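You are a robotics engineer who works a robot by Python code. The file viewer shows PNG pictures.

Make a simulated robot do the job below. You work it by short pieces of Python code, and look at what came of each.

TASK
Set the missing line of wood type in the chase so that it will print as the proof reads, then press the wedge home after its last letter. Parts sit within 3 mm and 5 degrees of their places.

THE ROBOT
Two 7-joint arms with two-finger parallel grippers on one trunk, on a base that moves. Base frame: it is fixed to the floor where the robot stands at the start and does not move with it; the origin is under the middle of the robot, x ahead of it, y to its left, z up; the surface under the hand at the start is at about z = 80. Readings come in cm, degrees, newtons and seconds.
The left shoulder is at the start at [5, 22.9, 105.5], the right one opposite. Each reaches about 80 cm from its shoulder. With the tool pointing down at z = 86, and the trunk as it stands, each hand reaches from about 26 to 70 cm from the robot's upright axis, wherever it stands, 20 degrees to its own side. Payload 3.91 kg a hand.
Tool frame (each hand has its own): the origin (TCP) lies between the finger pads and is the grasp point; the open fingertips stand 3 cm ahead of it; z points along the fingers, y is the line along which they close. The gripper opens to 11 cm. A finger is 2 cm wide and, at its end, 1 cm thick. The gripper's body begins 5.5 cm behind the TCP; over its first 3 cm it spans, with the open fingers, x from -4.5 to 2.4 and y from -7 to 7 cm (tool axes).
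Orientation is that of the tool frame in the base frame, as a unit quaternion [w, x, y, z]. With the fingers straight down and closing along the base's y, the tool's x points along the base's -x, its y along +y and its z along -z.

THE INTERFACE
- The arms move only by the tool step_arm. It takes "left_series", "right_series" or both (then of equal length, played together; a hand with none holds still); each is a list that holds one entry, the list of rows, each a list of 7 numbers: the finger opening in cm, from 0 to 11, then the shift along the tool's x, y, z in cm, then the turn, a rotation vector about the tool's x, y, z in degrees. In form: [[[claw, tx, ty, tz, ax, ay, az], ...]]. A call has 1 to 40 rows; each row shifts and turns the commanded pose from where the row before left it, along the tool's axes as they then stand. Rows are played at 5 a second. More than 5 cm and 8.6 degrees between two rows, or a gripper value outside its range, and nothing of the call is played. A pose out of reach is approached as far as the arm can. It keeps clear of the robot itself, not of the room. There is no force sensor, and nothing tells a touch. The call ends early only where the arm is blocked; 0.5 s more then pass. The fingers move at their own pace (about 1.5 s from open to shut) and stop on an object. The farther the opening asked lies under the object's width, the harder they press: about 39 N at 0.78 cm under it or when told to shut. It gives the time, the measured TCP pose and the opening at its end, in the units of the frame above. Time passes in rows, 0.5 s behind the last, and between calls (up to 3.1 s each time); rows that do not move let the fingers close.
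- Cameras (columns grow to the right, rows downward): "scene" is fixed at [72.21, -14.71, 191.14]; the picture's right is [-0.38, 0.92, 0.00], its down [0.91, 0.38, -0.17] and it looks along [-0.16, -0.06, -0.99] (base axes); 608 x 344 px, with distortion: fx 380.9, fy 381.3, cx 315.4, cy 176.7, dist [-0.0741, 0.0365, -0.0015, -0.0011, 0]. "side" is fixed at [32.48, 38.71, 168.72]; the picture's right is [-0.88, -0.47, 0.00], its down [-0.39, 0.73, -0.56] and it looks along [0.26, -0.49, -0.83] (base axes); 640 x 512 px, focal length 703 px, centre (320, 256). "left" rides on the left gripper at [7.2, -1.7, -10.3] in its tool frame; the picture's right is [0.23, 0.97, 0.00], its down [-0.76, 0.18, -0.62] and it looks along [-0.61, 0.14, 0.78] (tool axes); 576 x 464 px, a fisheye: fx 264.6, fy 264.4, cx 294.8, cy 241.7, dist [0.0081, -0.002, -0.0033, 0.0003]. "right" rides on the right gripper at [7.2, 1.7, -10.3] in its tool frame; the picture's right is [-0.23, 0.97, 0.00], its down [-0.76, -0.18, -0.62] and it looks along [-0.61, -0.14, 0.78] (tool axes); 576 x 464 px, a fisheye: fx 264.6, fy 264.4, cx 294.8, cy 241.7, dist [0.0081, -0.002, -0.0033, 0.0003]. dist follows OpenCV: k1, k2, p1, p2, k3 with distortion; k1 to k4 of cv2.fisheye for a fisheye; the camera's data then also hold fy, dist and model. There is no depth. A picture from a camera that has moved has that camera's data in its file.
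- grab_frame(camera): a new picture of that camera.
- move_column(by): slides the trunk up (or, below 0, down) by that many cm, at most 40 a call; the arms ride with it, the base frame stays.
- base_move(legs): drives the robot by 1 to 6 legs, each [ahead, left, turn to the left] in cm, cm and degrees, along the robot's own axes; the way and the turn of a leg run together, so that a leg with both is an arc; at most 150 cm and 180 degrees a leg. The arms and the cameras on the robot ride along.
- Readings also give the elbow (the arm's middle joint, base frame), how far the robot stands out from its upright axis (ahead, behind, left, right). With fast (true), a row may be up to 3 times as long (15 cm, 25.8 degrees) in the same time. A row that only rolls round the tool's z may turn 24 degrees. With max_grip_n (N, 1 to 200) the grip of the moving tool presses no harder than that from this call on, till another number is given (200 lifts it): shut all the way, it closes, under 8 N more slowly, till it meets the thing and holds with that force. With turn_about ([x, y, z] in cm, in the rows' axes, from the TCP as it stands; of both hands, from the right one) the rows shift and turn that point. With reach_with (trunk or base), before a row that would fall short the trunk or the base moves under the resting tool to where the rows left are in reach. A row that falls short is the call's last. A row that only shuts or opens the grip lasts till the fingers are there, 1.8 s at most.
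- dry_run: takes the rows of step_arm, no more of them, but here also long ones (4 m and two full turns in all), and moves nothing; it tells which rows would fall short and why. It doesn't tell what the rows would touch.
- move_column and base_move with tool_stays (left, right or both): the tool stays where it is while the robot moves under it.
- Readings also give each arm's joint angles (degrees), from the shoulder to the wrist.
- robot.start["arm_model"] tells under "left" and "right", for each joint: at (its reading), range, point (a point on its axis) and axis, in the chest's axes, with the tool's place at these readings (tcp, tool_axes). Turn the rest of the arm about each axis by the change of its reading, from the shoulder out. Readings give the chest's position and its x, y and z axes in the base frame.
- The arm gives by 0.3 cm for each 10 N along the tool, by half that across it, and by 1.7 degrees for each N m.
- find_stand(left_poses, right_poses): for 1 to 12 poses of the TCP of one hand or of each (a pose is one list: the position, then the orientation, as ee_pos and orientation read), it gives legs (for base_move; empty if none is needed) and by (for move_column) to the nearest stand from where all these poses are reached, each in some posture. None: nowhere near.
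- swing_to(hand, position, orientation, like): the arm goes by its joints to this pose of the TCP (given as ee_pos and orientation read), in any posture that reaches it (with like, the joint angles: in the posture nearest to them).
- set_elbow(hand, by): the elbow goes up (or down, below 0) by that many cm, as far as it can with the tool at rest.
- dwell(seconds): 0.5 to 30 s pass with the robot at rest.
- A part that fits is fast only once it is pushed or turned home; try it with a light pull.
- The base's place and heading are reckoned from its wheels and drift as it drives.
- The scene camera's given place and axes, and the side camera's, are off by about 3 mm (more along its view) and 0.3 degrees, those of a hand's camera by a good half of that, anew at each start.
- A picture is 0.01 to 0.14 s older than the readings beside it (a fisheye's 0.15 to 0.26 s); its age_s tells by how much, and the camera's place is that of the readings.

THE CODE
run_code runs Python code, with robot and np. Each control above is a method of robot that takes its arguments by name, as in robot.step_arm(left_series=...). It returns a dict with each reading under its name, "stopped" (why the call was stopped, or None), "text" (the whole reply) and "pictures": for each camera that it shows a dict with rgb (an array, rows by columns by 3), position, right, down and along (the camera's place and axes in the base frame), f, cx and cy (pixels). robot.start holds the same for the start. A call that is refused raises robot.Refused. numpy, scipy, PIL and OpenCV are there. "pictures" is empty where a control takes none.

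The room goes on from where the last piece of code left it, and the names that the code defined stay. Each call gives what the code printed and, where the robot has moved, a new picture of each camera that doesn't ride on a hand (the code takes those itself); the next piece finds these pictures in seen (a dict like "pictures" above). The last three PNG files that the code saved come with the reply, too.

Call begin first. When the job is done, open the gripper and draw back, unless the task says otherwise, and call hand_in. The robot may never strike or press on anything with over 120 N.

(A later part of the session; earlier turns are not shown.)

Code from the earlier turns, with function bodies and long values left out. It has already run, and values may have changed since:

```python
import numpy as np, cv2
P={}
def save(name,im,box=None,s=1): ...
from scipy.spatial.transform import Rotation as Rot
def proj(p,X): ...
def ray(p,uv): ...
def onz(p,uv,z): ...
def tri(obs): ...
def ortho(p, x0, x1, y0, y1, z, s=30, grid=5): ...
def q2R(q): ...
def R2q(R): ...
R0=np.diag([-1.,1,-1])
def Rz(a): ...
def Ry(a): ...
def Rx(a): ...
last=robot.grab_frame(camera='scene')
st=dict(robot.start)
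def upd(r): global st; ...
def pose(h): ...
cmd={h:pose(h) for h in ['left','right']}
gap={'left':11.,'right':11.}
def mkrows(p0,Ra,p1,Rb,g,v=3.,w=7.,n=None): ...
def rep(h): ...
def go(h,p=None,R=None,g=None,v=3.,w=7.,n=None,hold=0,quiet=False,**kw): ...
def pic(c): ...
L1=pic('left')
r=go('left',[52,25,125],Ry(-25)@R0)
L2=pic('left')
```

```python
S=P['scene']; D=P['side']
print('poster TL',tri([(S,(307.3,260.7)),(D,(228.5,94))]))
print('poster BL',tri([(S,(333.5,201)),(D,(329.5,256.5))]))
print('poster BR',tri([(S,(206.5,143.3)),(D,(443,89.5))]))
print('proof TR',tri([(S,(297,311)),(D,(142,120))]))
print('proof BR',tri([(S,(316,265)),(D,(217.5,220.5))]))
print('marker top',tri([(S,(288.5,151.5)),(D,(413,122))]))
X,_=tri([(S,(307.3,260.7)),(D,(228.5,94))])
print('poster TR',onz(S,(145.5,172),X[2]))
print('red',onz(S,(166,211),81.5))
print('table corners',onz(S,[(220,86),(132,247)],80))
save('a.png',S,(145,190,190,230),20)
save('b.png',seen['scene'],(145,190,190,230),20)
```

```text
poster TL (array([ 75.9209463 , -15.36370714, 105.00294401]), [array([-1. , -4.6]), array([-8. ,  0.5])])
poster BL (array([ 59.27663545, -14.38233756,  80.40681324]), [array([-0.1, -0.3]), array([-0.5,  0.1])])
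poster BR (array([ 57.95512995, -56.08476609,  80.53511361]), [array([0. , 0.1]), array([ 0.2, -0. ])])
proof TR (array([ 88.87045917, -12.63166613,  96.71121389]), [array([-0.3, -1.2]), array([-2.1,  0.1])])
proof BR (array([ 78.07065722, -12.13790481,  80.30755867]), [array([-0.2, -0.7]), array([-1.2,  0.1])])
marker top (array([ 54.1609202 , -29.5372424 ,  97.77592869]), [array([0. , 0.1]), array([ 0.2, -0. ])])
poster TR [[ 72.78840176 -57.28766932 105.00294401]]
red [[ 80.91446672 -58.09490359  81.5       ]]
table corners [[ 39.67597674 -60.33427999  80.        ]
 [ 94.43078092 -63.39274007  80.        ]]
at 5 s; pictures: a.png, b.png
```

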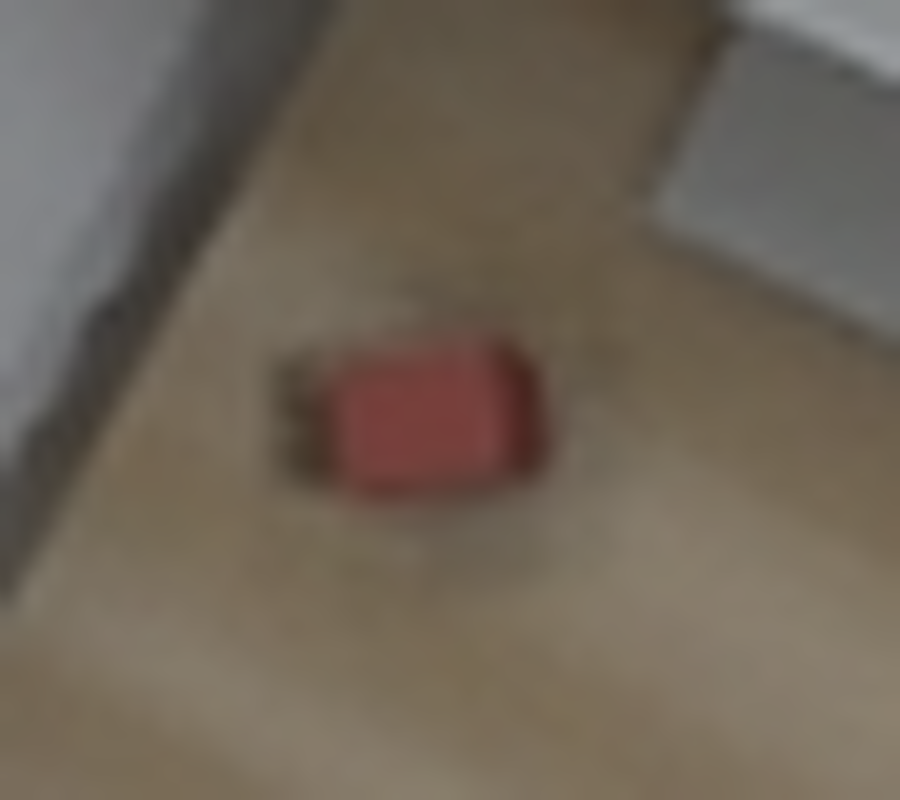

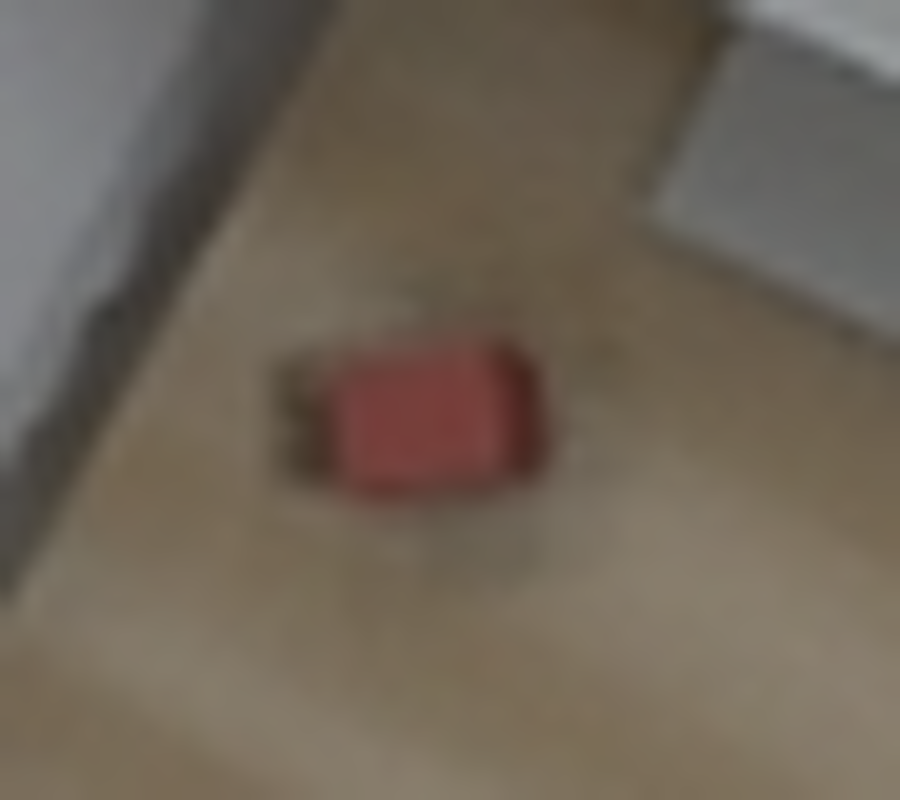

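```python
X,e=tri([(S,(310.5,250.7)),(D,(228.5,94))]);print(X,e)
print('poster TR',onz(S,(145.5,172),X[2]))
save('a.png',S,(0,0,320,344),3)
save('b.png',D,(280,0,640,512),2)
print(robot.find_stand(right_poses=[[81,-58,84,*R2q(R0)]]))
```

```text
[ 74.39145171 -14.98370002 106.06482739] [array([-0.1, -0.2]), array([-0.4,  0.1])]
poster TR [[ 72.78127132 -56.76277886 106.06482739]]
{'stopped': None, 'text': 'legs: [[22.5, -22.5, 0.0], [0.0, 0.0, 15.0]]\nby: 0.0', 'legs': [[22.5, -22.5, 0.0], [0.0, 0.0, 15.0]], 'by': 0.0, 'pictures': {}}
at 5 s; pictures: scene, side, a.png, b.png
```

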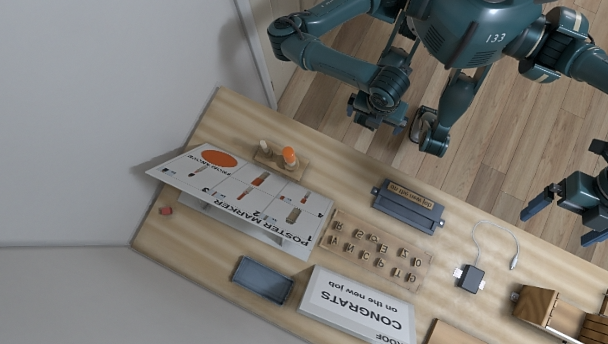

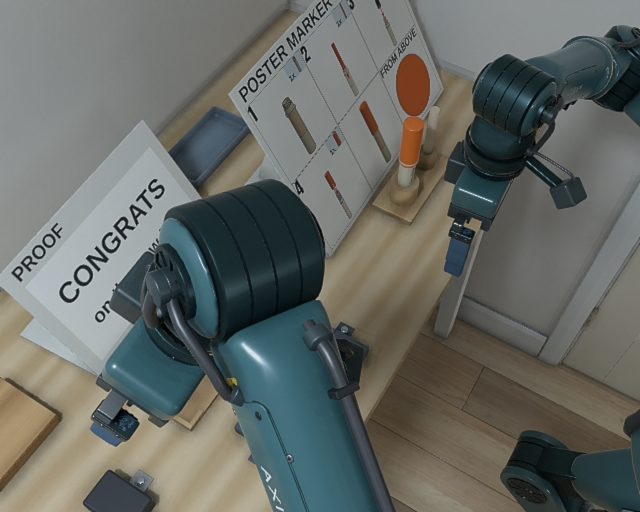

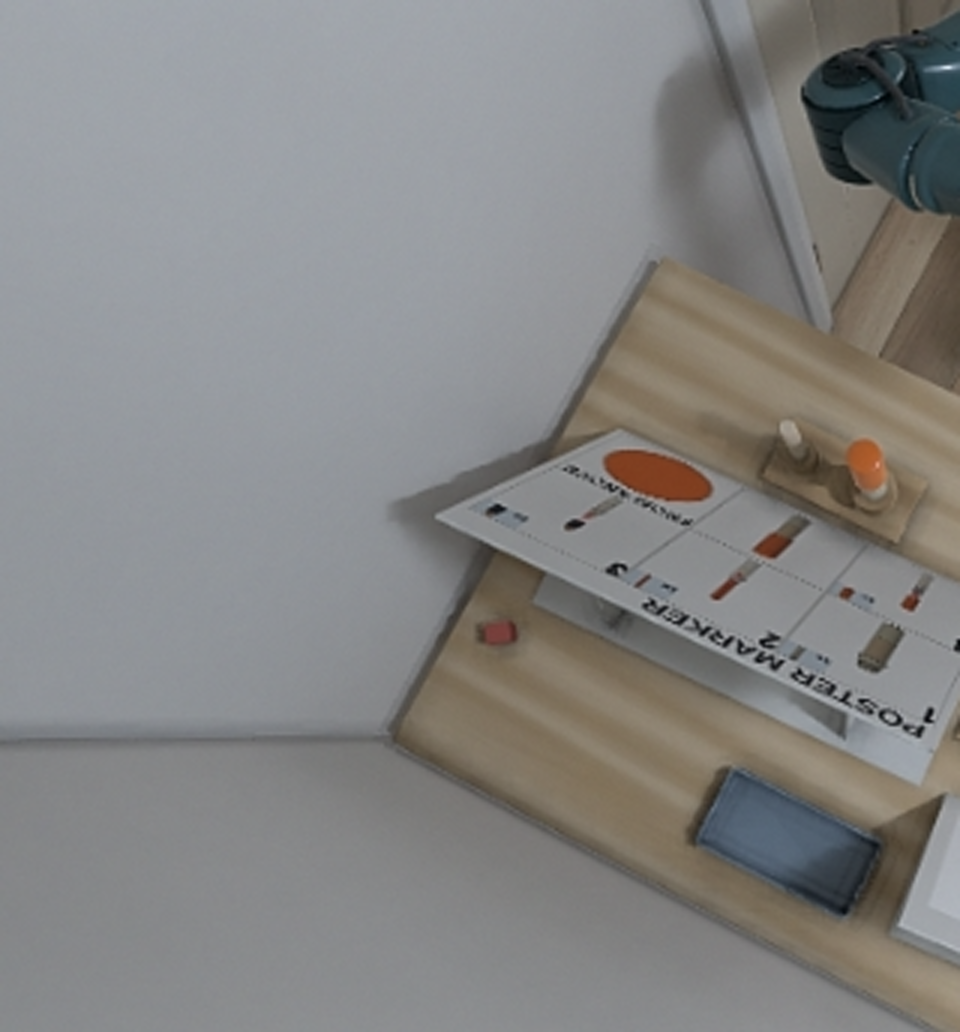

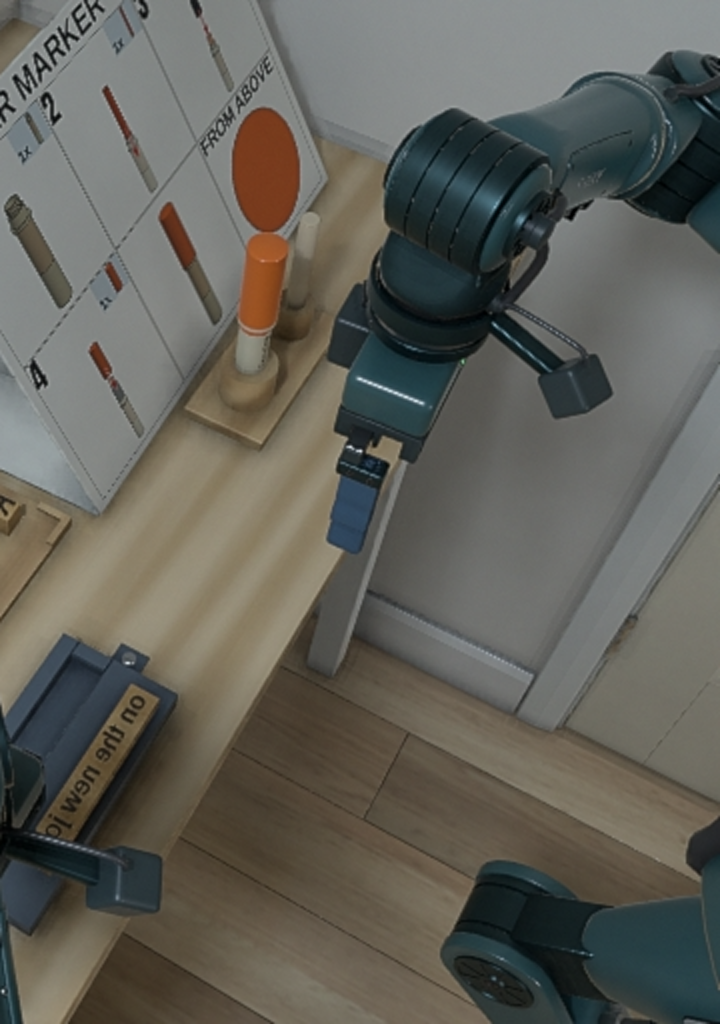

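```python
print('knee',tri([(S,(435,142)),(D,(535,470))]))
print('wall base',onz(D,[(537,356),(460,329),(560,365),(640,405)],0))
r=go('right',[33,-17,112])
r=go('left',[45,22,108],R0)
print(r['text'])
```

```text
knee (array([26.55390906,  5.32072588, 82.33298859]), [array([  0.6, -17.7]), array([-44.7,  -1. ])])
wall base [[ 20.52848167 -60.55978454   0.        ]
 [ 41.45608225 -58.49731078   0.        ]
 [ 14.38682872 -60.89687566   0.        ]
 [ -6.82457351 -59.68450167   0.        ]]
right t 6.8 pos [ 32.87 -16.99 112.19] err [-0.13  0.01  0.19] rerr [0. 0. 0.] gap 11.01 stop None
left t 8.6 pos [ 44.99  21.96 108.  ] err [-0.01 -0.04  0.  ] rerr [ 0.1 -0.1  0. ] gap 11.02 stop None
time: 8.6
left_ee_pos: [44.99, 21.96, 108.0]
left_orientation: [0.001, 0.0, 1.0, 0.001]
left_finger_gap: 11.02
left_joint angles: [125.1, 43.3, -99.8, 91.7, 115.8, -103.7, 49.4]
left_elbow: [24.53, 42.61, 119.0]
right_ee_pos: [32.88, -16.94, 112.19]
right_orientation: [0.0, 0.0, 1.0, 0.0]
right_finger_gap: 11.01
right_joint angles: [124.2, 44.2, -80.0, 110.1, -53.0, 111.1, -104.7]
right_elbow: [24.31, -43.13, 119.1]
left joints allow a turn about the tool's z of: [220.0, -130.0]
trunk travel left (down, up): [-27.5, 22.8]
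robot x, y, heading: [0.19, -0.17, 0.0]
stands out: [49.8, 29.5, 49.4, 49.4]
chest position: [0.03, -0.01, 105.49]
chest axes: [[1.0, 0.0, 0.0001], [0.0, 1.0, 0.0], [-0.0001, 0.0, 1.0]]
at 9 s; pictures: scene, side
```

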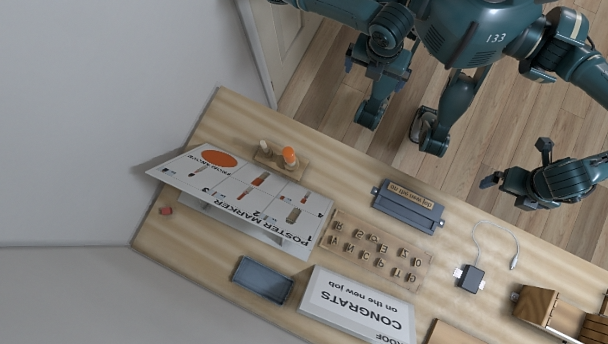

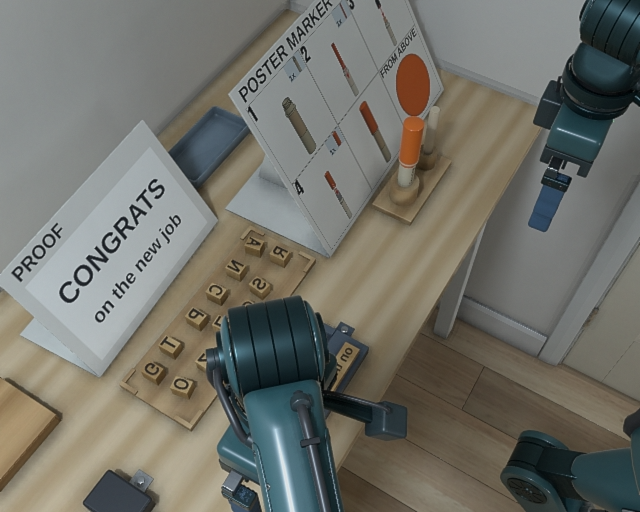

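```python
S2=seen['scene'];D2=seen['side']
print('knee',tri([(S2,(367,116)),(D2,(535,470))]))
save('a.png',S2,(330,0,530,180),5)
for p in [[70,-10.5,85],[71,14.5,85],[54,-1,85],[54,14,85]]:
    print(p,robot.find_stand(left_poses=[[*p,*R2q(Rz(-90)@R0)],[*p,*R2q(Rz(90)@R0)]])['text'])
```

```text
knee (array([ 16.43556051, -14.68881748,  39.91523649]), [array([-0. , -0.2]), array([-0.6,  0.1])])
[70, -10.5, 85] legs: [[22.5, -15.0, 0.0]]
by: 0.0
[71, 14.5, 85] legs: [[22.5, 0.0, 0.0]]
by: 0.0
[54, -1, 85] legs: [[7.5, 0.0, 0.0]]
by: 0.0
[54, 14, 85] legs: [[7.5, 0.0, 0.0]]
by: 0.0
at 9 s; pictures: scene, side, a.png
```

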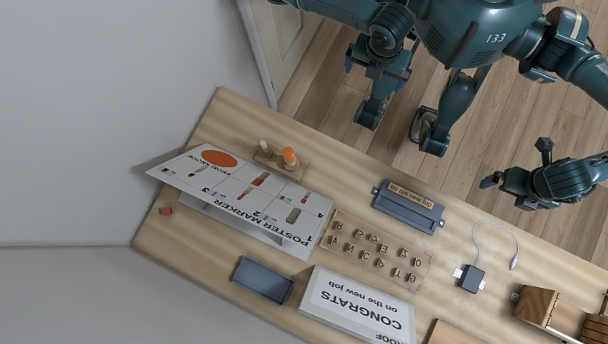

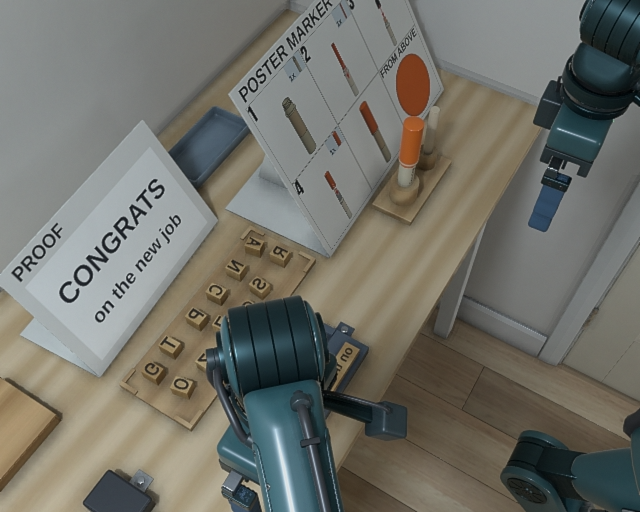

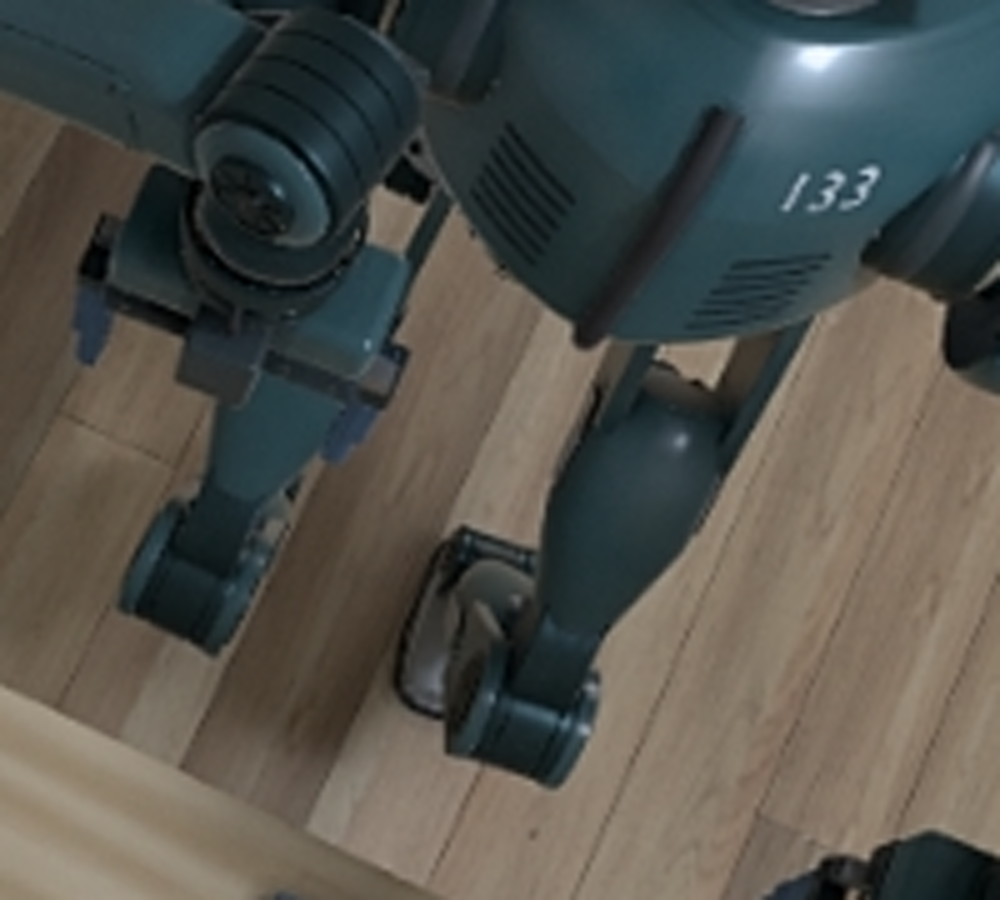

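```python
r=go('right',[30,-24,104],Ry(-50)@R0)
print(r['text'])
r=upd(robot.set_elbow(hand='right',by=-25)); print(r['text'])
```

```text
right t 10.2 pos [ 31.05 -21.81 106.39] err [1.05 2.19 2.39] rerr [ 0.  15.8  0. ] gap 11.01 stop None
time: 10.2
left_ee_pos: [45.04, 21.98, 108.02]
left_orientation: [0.001, 0.0, 1.0, 0.001]
left_finger_gap: 11.02
left_joint angles: [125.0, 43.3, -99.8, 91.8, 115.7, -103.6, 49.4]
left_elbow: [24.88, 43.05, 119.26]
right_ee_pos: [31.05, -21.81, 106.39]
right_orientation: [0.294, 0.0, 0.956, 0.0]
right_finger_gap: 11.01
right_joint angles: [129.6, 66.5, -81.8, 144.1, -78.0, 96.0, -101.7]
right_elbow: [15.5, -50.55, 114.78]
right hand out of reach, approached as far as the arm can: row 6 (row 6: joint 4 at its end (1 is at the shoulder); short by 0.7 cm and 3.0 degrees)
right joints allow a turn about the tool's z of: [270.0, -70.0]
trunk travel left (down, up): [-27.5, 22.8]
robot x, y, heading: [0.19, -0.17, 0.0]
stands out: [49.8, 29.5, 49.4, 56.4]
chest position: [0.02, 0.05, 105.77]
chest axes: [[1.0, 0.0, -0.0002], [0.0, 1.0, -0.0002], [0.0002, 0.0002, 1.0]]
time: 11.5
left_ee_pos: [45.08, 22.01, 108.03]
left_orientation: [0.001, 0.0, 1.0, 0.001]
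left_finger_gap: 11.02
left_joint angles: [125.0, 43.3, -99.8, 91.8, 115.7, -103.6, 49.3]
left_elbow: [25.04, 42.61, 119.38]
right_ee_pos: [30.98, -21.75, 106.74]
right_orientation: [0.295, 0.001, 0.955, 0.0]
right_finger_gap: 11.01
right_joint angles: [97.3, 59.4, -46.7, 144.1, -82.0, 112.2, -98.8]
right_elbow: [21.67, -48.57, 108.97]
right hand out of reach, approached as far as the arm can: row 1
trunk travel left (down, up): [-27.5, 22.8]
robot x, y, heading: [0.19, -0.17, 0.0]
stands out: [49.8, 29.5, 49.4, 55.5]
chest position: [0.08, -0.0, 105.77]
chest axes: [[1.0, 0.0, -0.0002], [0.0, 1.0, 0.0], [0.0002, 0.0, 1.0]]
at 12 s; pictures: scene, side
```

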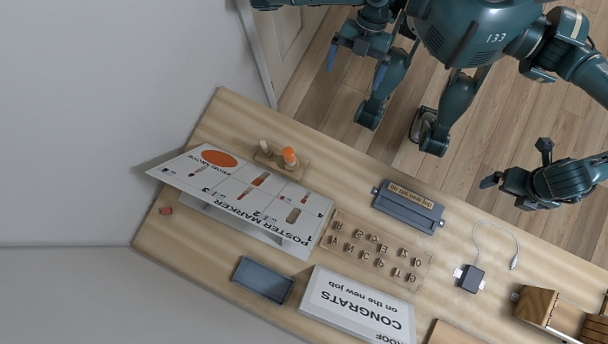

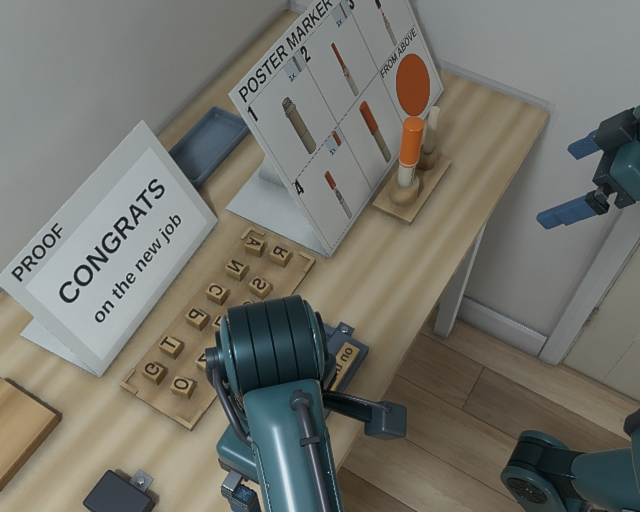

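```python
AM=robot.start['arm_model']
def fk(h,q,chest=None,CR=None):
    m=AM[h]; R=np.eye(3); t=np.zeros(3); pts=[]
    for i in range(7):
        p=np.array(m['point'][i]); a=np.array(m['axis'][i]); a=a/np.linalg.norm(a)
        pts.append(R@p+t)
        Ri=Rot.from_rotvec(a*(q[i]-m['at'][i]),degrees=True).as_matrix()
        t=R@(p-Ri@p)+t; R=R@Ri
    tcp=R@np.array(m['tcp'])+t; TR=R@np.array(m['tool_axes']).T
    if chest is None: chest=np.array(st['chest position']); CR=np.array(st['chest axes']).T
    if CR is None: CR=np.eye(3)
    return np.array(pts)@CR.T+chest, CR@tcp+chest, CR@TR
for h in ['left','right']:
    pts,t,R=fk(h,st[h+'_joint angles']); print(np.round(pts,1),t,pose(h)[0],np.round(R,2))
for q in [[20,10,0,130,0,0,-100],[30,10,0,130,-80,0,-100],[30,10,0,130,0,60,-100],[30,10,0,130,0,-60,-100]]:
    pts,t,R=fk('right',q); print(q,np.round(pts[[3,5]],1),np.round(t,1),np.round(R[:,2],2))
```

```text
[[  5.1  16.5 105.8]
 [  5.1  22.9 105.8]
 [ 10.6  29.3 109.6]
 [ 24.9  42.7 119.2]
 [ 32.2  37.  122.3]
 [ 45.1  21.9 127.1]
 [ 45.1  21.9 121.6]] [ 45.11491198  21.95188259 108.09707018] [ 45.08  22.01 108.03] [[-1.  0.  0.]
 [ 0.  1.  0.]
 [-0.  0. -1.]]
[[  5.1 -16.5 105.8]
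 [  5.1 -22.9 105.8]
 [  9.8 -30.9 106.4]
 [ 21.8 -48.8 109.3]
 [ 22.3 -40.5 114.4]
 [ 20.4 -21.8 122.4]
 [ 23.5 -21.8 117.9]] [ 31.09830391 -21.80210761 106.70513362] [ 30.98 -21.75 106.74] [[-0.83  0.    0.56]
 [ 0.    1.    0.  ]
 [-0.56  0.   -0.83]]
[20, 10, 0, 130, 0, 0, -100] [[ 17.4 -28.3  77.8]
 [ 34.2 -25.2 102.5]] [ 43.8 -23.1 118.8] [0.5  0.11 0.86]
[30, 10, 0, 130, -80, 0, -100] [[ 22.1 -28.3  80.3]
 [ 34.4 -25.2 107.6]] [ 41.  -23.1 125.3] [0.35 0.11 0.93]
[30, 10, 0, 130, 0, 60, -100] [[ 22.1 -28.3  80.3]
 [ 34.4 -25.2 107.6]] [ 22.3 -22.  121.9] [-0.64  0.17  0.75]
[30, 10, 0, 130, 0, -60, -100] [[ 22.1 -28.3  80.3]
 [ 34.4 -25.2 107.6]] [ 53.  -26.3 111. ] [ 0.98 -0.06  0.18]
at 12 s; pictures: none, as the robot has not moved
```

```python
cmd['right']=pose('right')
r=go('right',[52,-24,126],Ry(-60)@R0)
print(r['text'])
```

```text
right t 14.0 pos [ 52.14 -23.97 126.1 ] err [0.14 0.03 0.1 ] rerr [-0.1  0.2  0.1] gap 11.01 stop None
time: 14.0
left_ee_pos: [45.05, 22.01, 108.01]
left_orientation: [0.001, 0.0, 1.0, 0.001]
left_finger_gap: 11.02
left_joint angles: [125.1, 43.2, -99.8, 91.5, 115.8, -103.8, 49.2]
left_elbow: [24.92, 42.6, 119.04]
right_ee_pos: [52.14, -23.97, 126.1]
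right_orientation: [0.499, -0.001, 0.867, 0.0]
right_finger_gap: 11.01
right_joint angles: [114.3, 46.2, -62.4, 98.2, -113.4, 93.6, -134.8]
right_elbow: [25.32, -44.04, 115.7]
right joints allow a turn about the tool's z of: [320.0, -40.0]
trunk travel left (down, up): [-27.5, 22.8]
robot x, y, heading: [0.19, -0.17, 0.0]
stands out: [55.2, 29.5, 49.4, 51.3]
chest position: [-0.09, -0.02, 105.57]
chest axes: [[1.0, 0.0, 0.0001], [0.0, 1.0, 0.0], [-0.0001, 0.0, 1.0]]
at 14 s; pictures: scene, side
```

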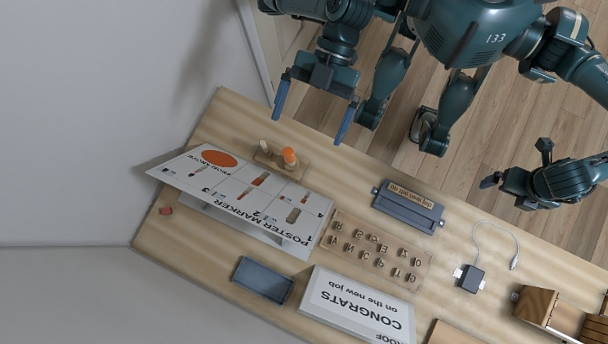

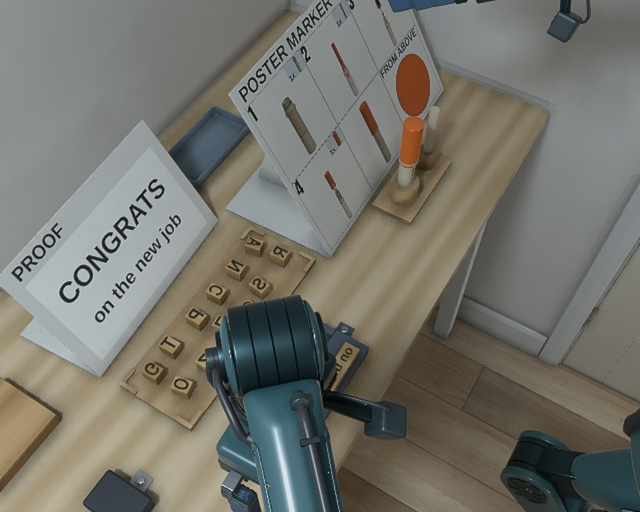

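```python
r=upd(robot.set_elbow(hand='right',by=-12)); print(r['right_elbow'],r['stands out'])
r=upd(robot.base_move(legs=[[20,0,0]])); print(r['text'])
for h in cmd: cmd[h]=pose(h)
R1=pic('right'); save('a.png',R1['rgb'][::-1,::-1],None,2)
```

```text
[32.26, -37.75, 109.23] [55.1, 29.5, 49.4, 44.8]
time: 17.3
left_ee_pos: [64.24, 21.96, 107.95]
left_orientation: [0.001, 0.0, 1.0, 0.001]
left_finger_gap: 11.02
left_joint angles: [125.8, 43.1, -100.6, 91.4, 116.2, -103.5, 49.0]
left_elbow: [43.88, 42.34, 119.13]
right_ee_pos: [71.05, -24.01, 126.14]
right_orientation: [0.499, -0.001, 0.867, 0.0]
right_finger_gap: 11.01
right_joint angles: [93.9, 30.0, -28.8, 98.3, -136.5, 112.9, -148.4]
right_elbow: [51.18, -37.85, 108.84]
trunk travel left (down, up): [-27.4, 22.9]
robot x, y, heading: [18.9, 0.14, -0.0]
stands out: [55.1, 29.5, 49.4, 44.8]
chest position: [19.19, -0.02, 105.47]
chest axes: [[1.0, -0.0003, -0.0002], [0.0003, 1.0, 0.0], [0.0002, 0.0, 1.0]]
at 17 s; pictures: scene, side, a.png
```

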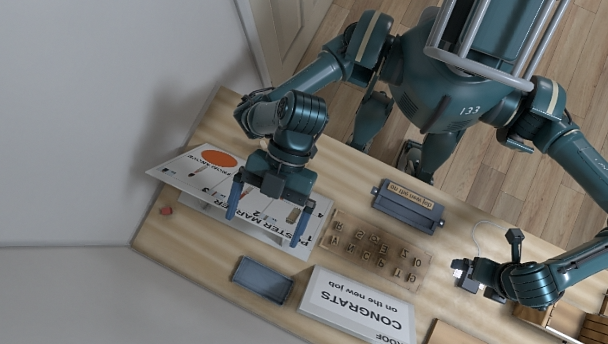

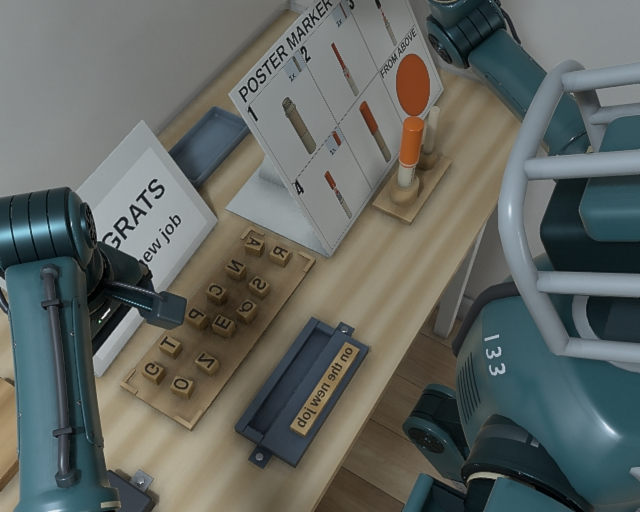

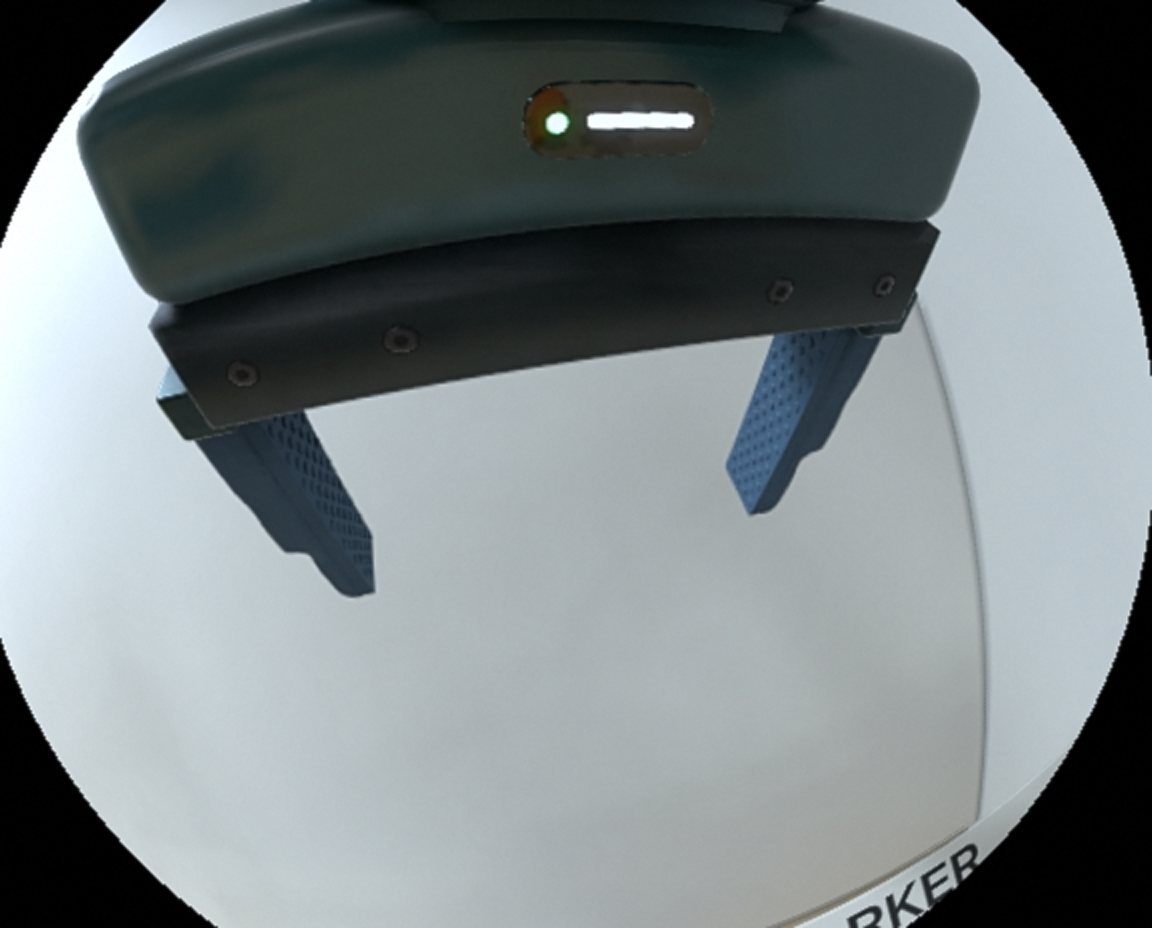

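```python
V=[]
def view(p,R,h='left',**k):
    go(h,p,R,hold=2,**k); q=pic(h); q['tp'],q['tR']=pose(h); V.append(q); return q
go('left',[68,14,98],R0)
a=view([71,11,91],R0)
b=view([71,-1,91],R0)
save('a.png',a['rgb'][::-1,::-1],None,2)
save('b.png',ortho(a,60,76,-2,18,82.6,60,1))
save('c.png',ortho(b,60,76,-14,6,82.6,60,1))
```

```text
left t 18.8 pos [67.93 14.1  98.04] err [-0.07  0.1   0.04] rerr [ 0.2 -0.1  0. ] gap 11.02 stop None
left t 20.1 pos [70.99 10.95 91.06] err [-0.01 -0.05  0.06] rerr [ 0.1 -0.1  0. ] gap 11.02 stop None
left t 21.5 pos [70.93 -1.16 91.19] err [-0.07 -0.16  0.19] rerr [ 0.2 -0.1  0. ] gap 11.02 stop None
at 21 s; pictures: scene, side, a.png, b.png, c.png
```

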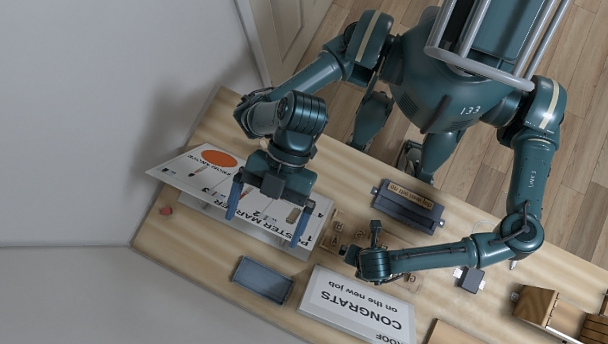

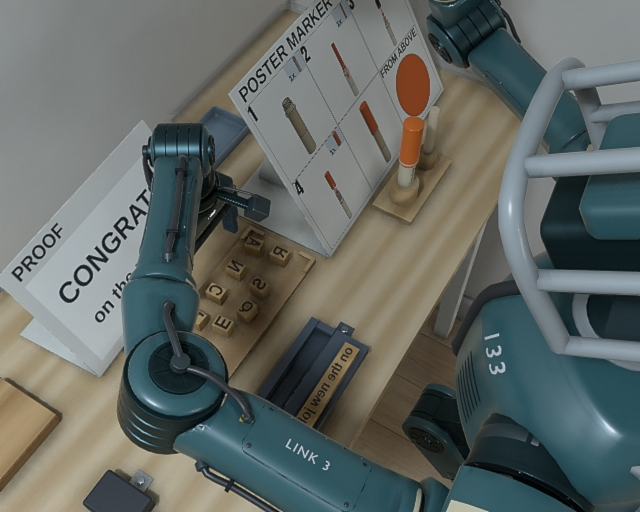

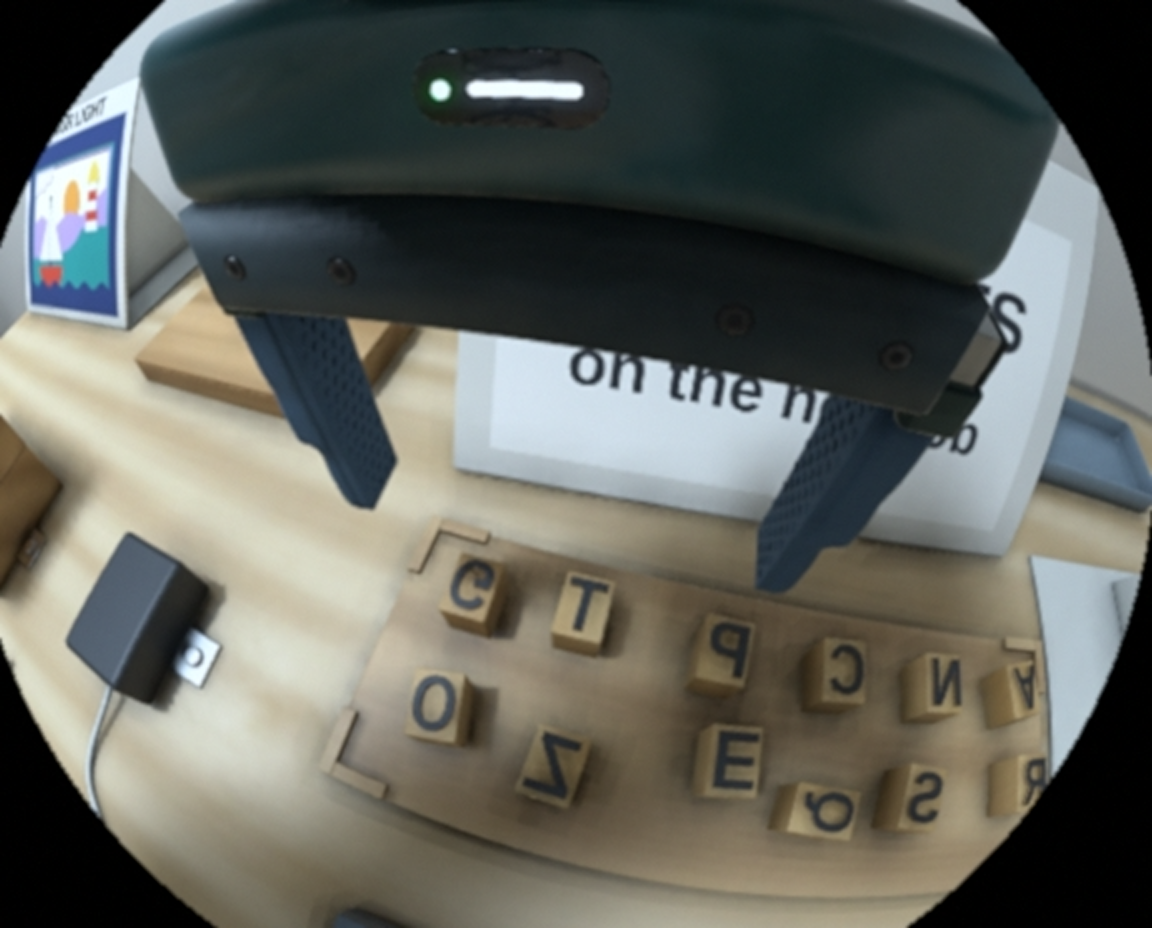

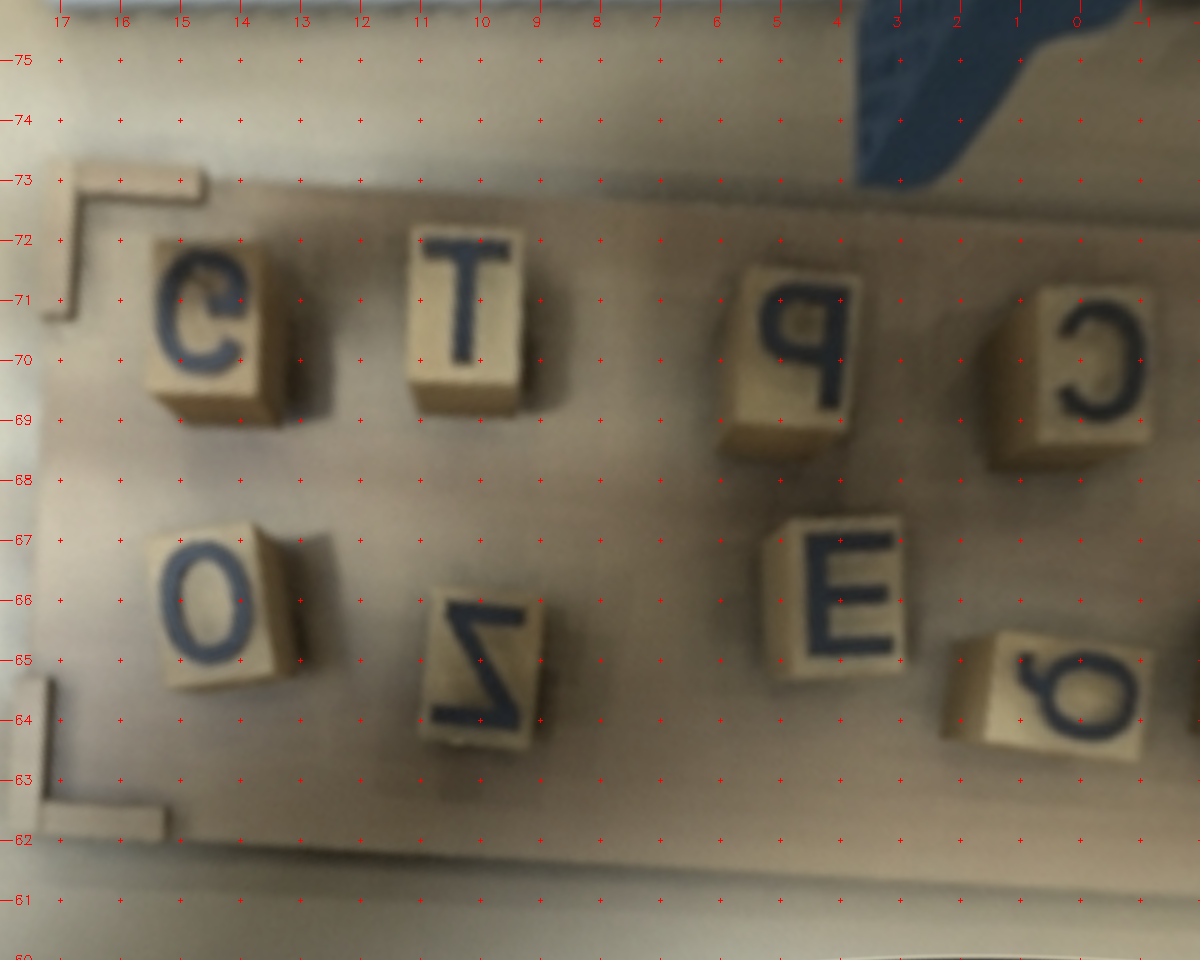

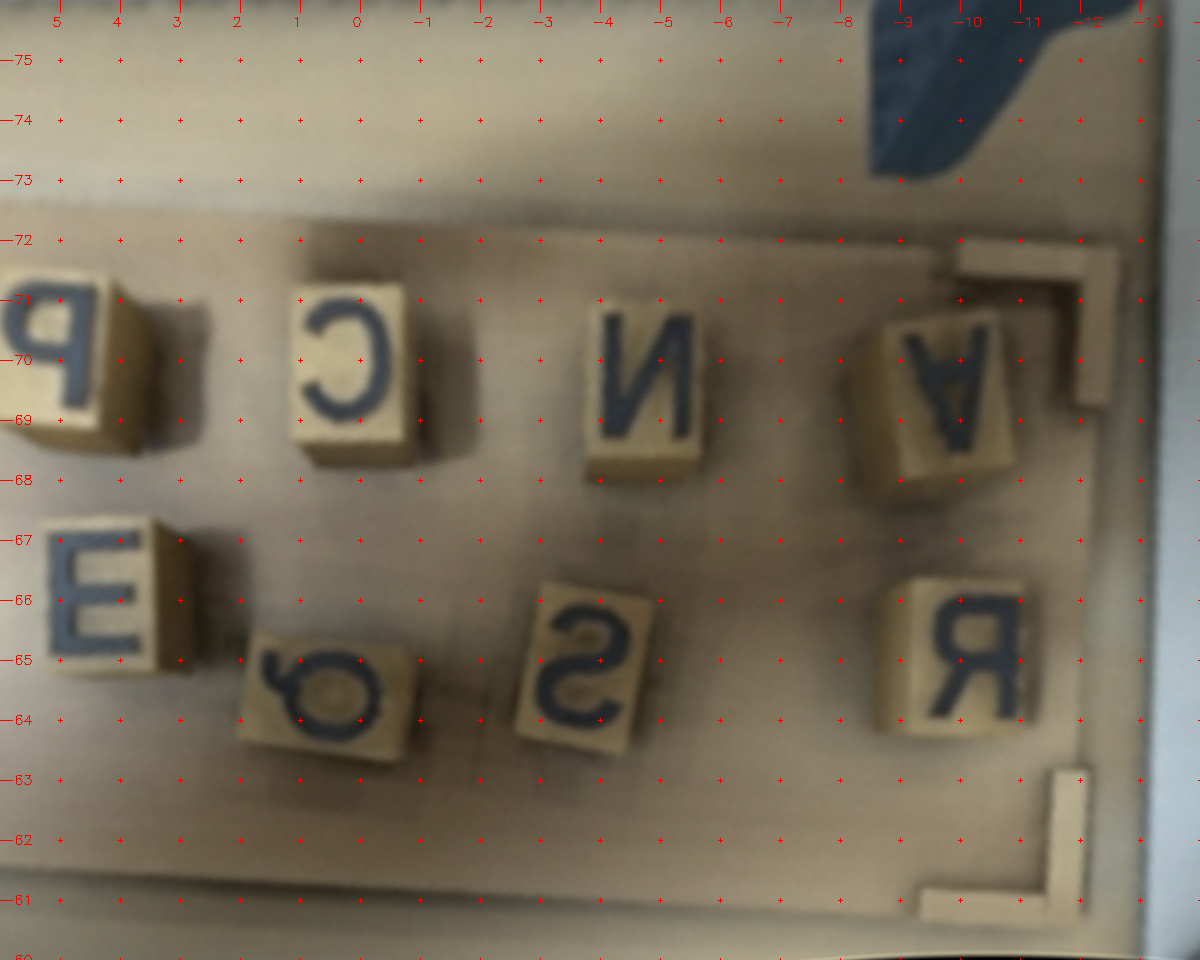

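```python
def Rt(psi,tilt=0): # tilt>0: wrist leans to +y
    return Rx(-tilt)@Rz(psi)@R0
print(np.round(Rt(-90,15),2))
c=view([67,1,92],Rt(-45),g=6)
d=view([67,-3,91],Rt(-90))
e=view([67,7,90],Rt(-90))
print(st['text'])
save('a.png',d,None,2)
save('b.png',ortho(d,60,76,-14,6,83.4,60,1))
save('c.png',ortho(e,60,76,-2,18,83.4,60,1))
```

```text
[[-0.    1.    0.  ]
 [ 0.97  0.   -0.26]
 [-0.26 -0.   -0.97]]
left t 23.4 pos [67.02  1.   91.97] err [ 0.02  0.   -0.03] rerr [-0.  -0.1 -0. ] gap 5.97 stop None
left t 25.2 pos [66.95 -3.01 90.98] err [-0.05 -0.01 -0.02] rerr [ 0.2  0.2 -0.2] gap 5.97 stop None
left t 26.6 pos [66.8   6.98 89.98] err [-0.2  -0.02 -0.02] rerr [0.1 0.2 0.1] gap 5.97 stop None
time: 26.6
left_ee_pos: [66.8, 6.98, 89.98]
left_orientation: [-0.002, 0.707, 0.708, -0.001]
left_finger_gap: 5.97
left_joint angles: [102.4, 23.4, -99.9, 90.4, 101.5, -85.2, -24.4]
left_elbow: [53.09, 33.53, 111.36]
right_ee_pos: [71.1, -24.06, 126.11]
right_orientation: [0.499, -0.001, 0.867, 0.0]
right_finger_gap: 11.01
right_joint angles: [94.2, 29.9, -28.8, 97.8, -136.5, 112.9, -148.5]
right_elbow: [51.28, -37.58, 109.04]
left joints allow a turn about the tool's z of: [140.0, -200.0]
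trunk travel left (down, up): [-27.4, 22.9]
robot x, y, heading: [18.96, 0.18, -0.1]
stands out: [55.1, 29.5, 39.8, 44.7]
chest position: [19.22, -0.12, 105.24]
chest axes: [[1.0, -0.0003, -0.0001], [0.0003, 1.0, 0.0002], [0.0001, -0.0002, 1.0]]
at 27 s; pictures: scene, side, a.png, b.png, c.png
```

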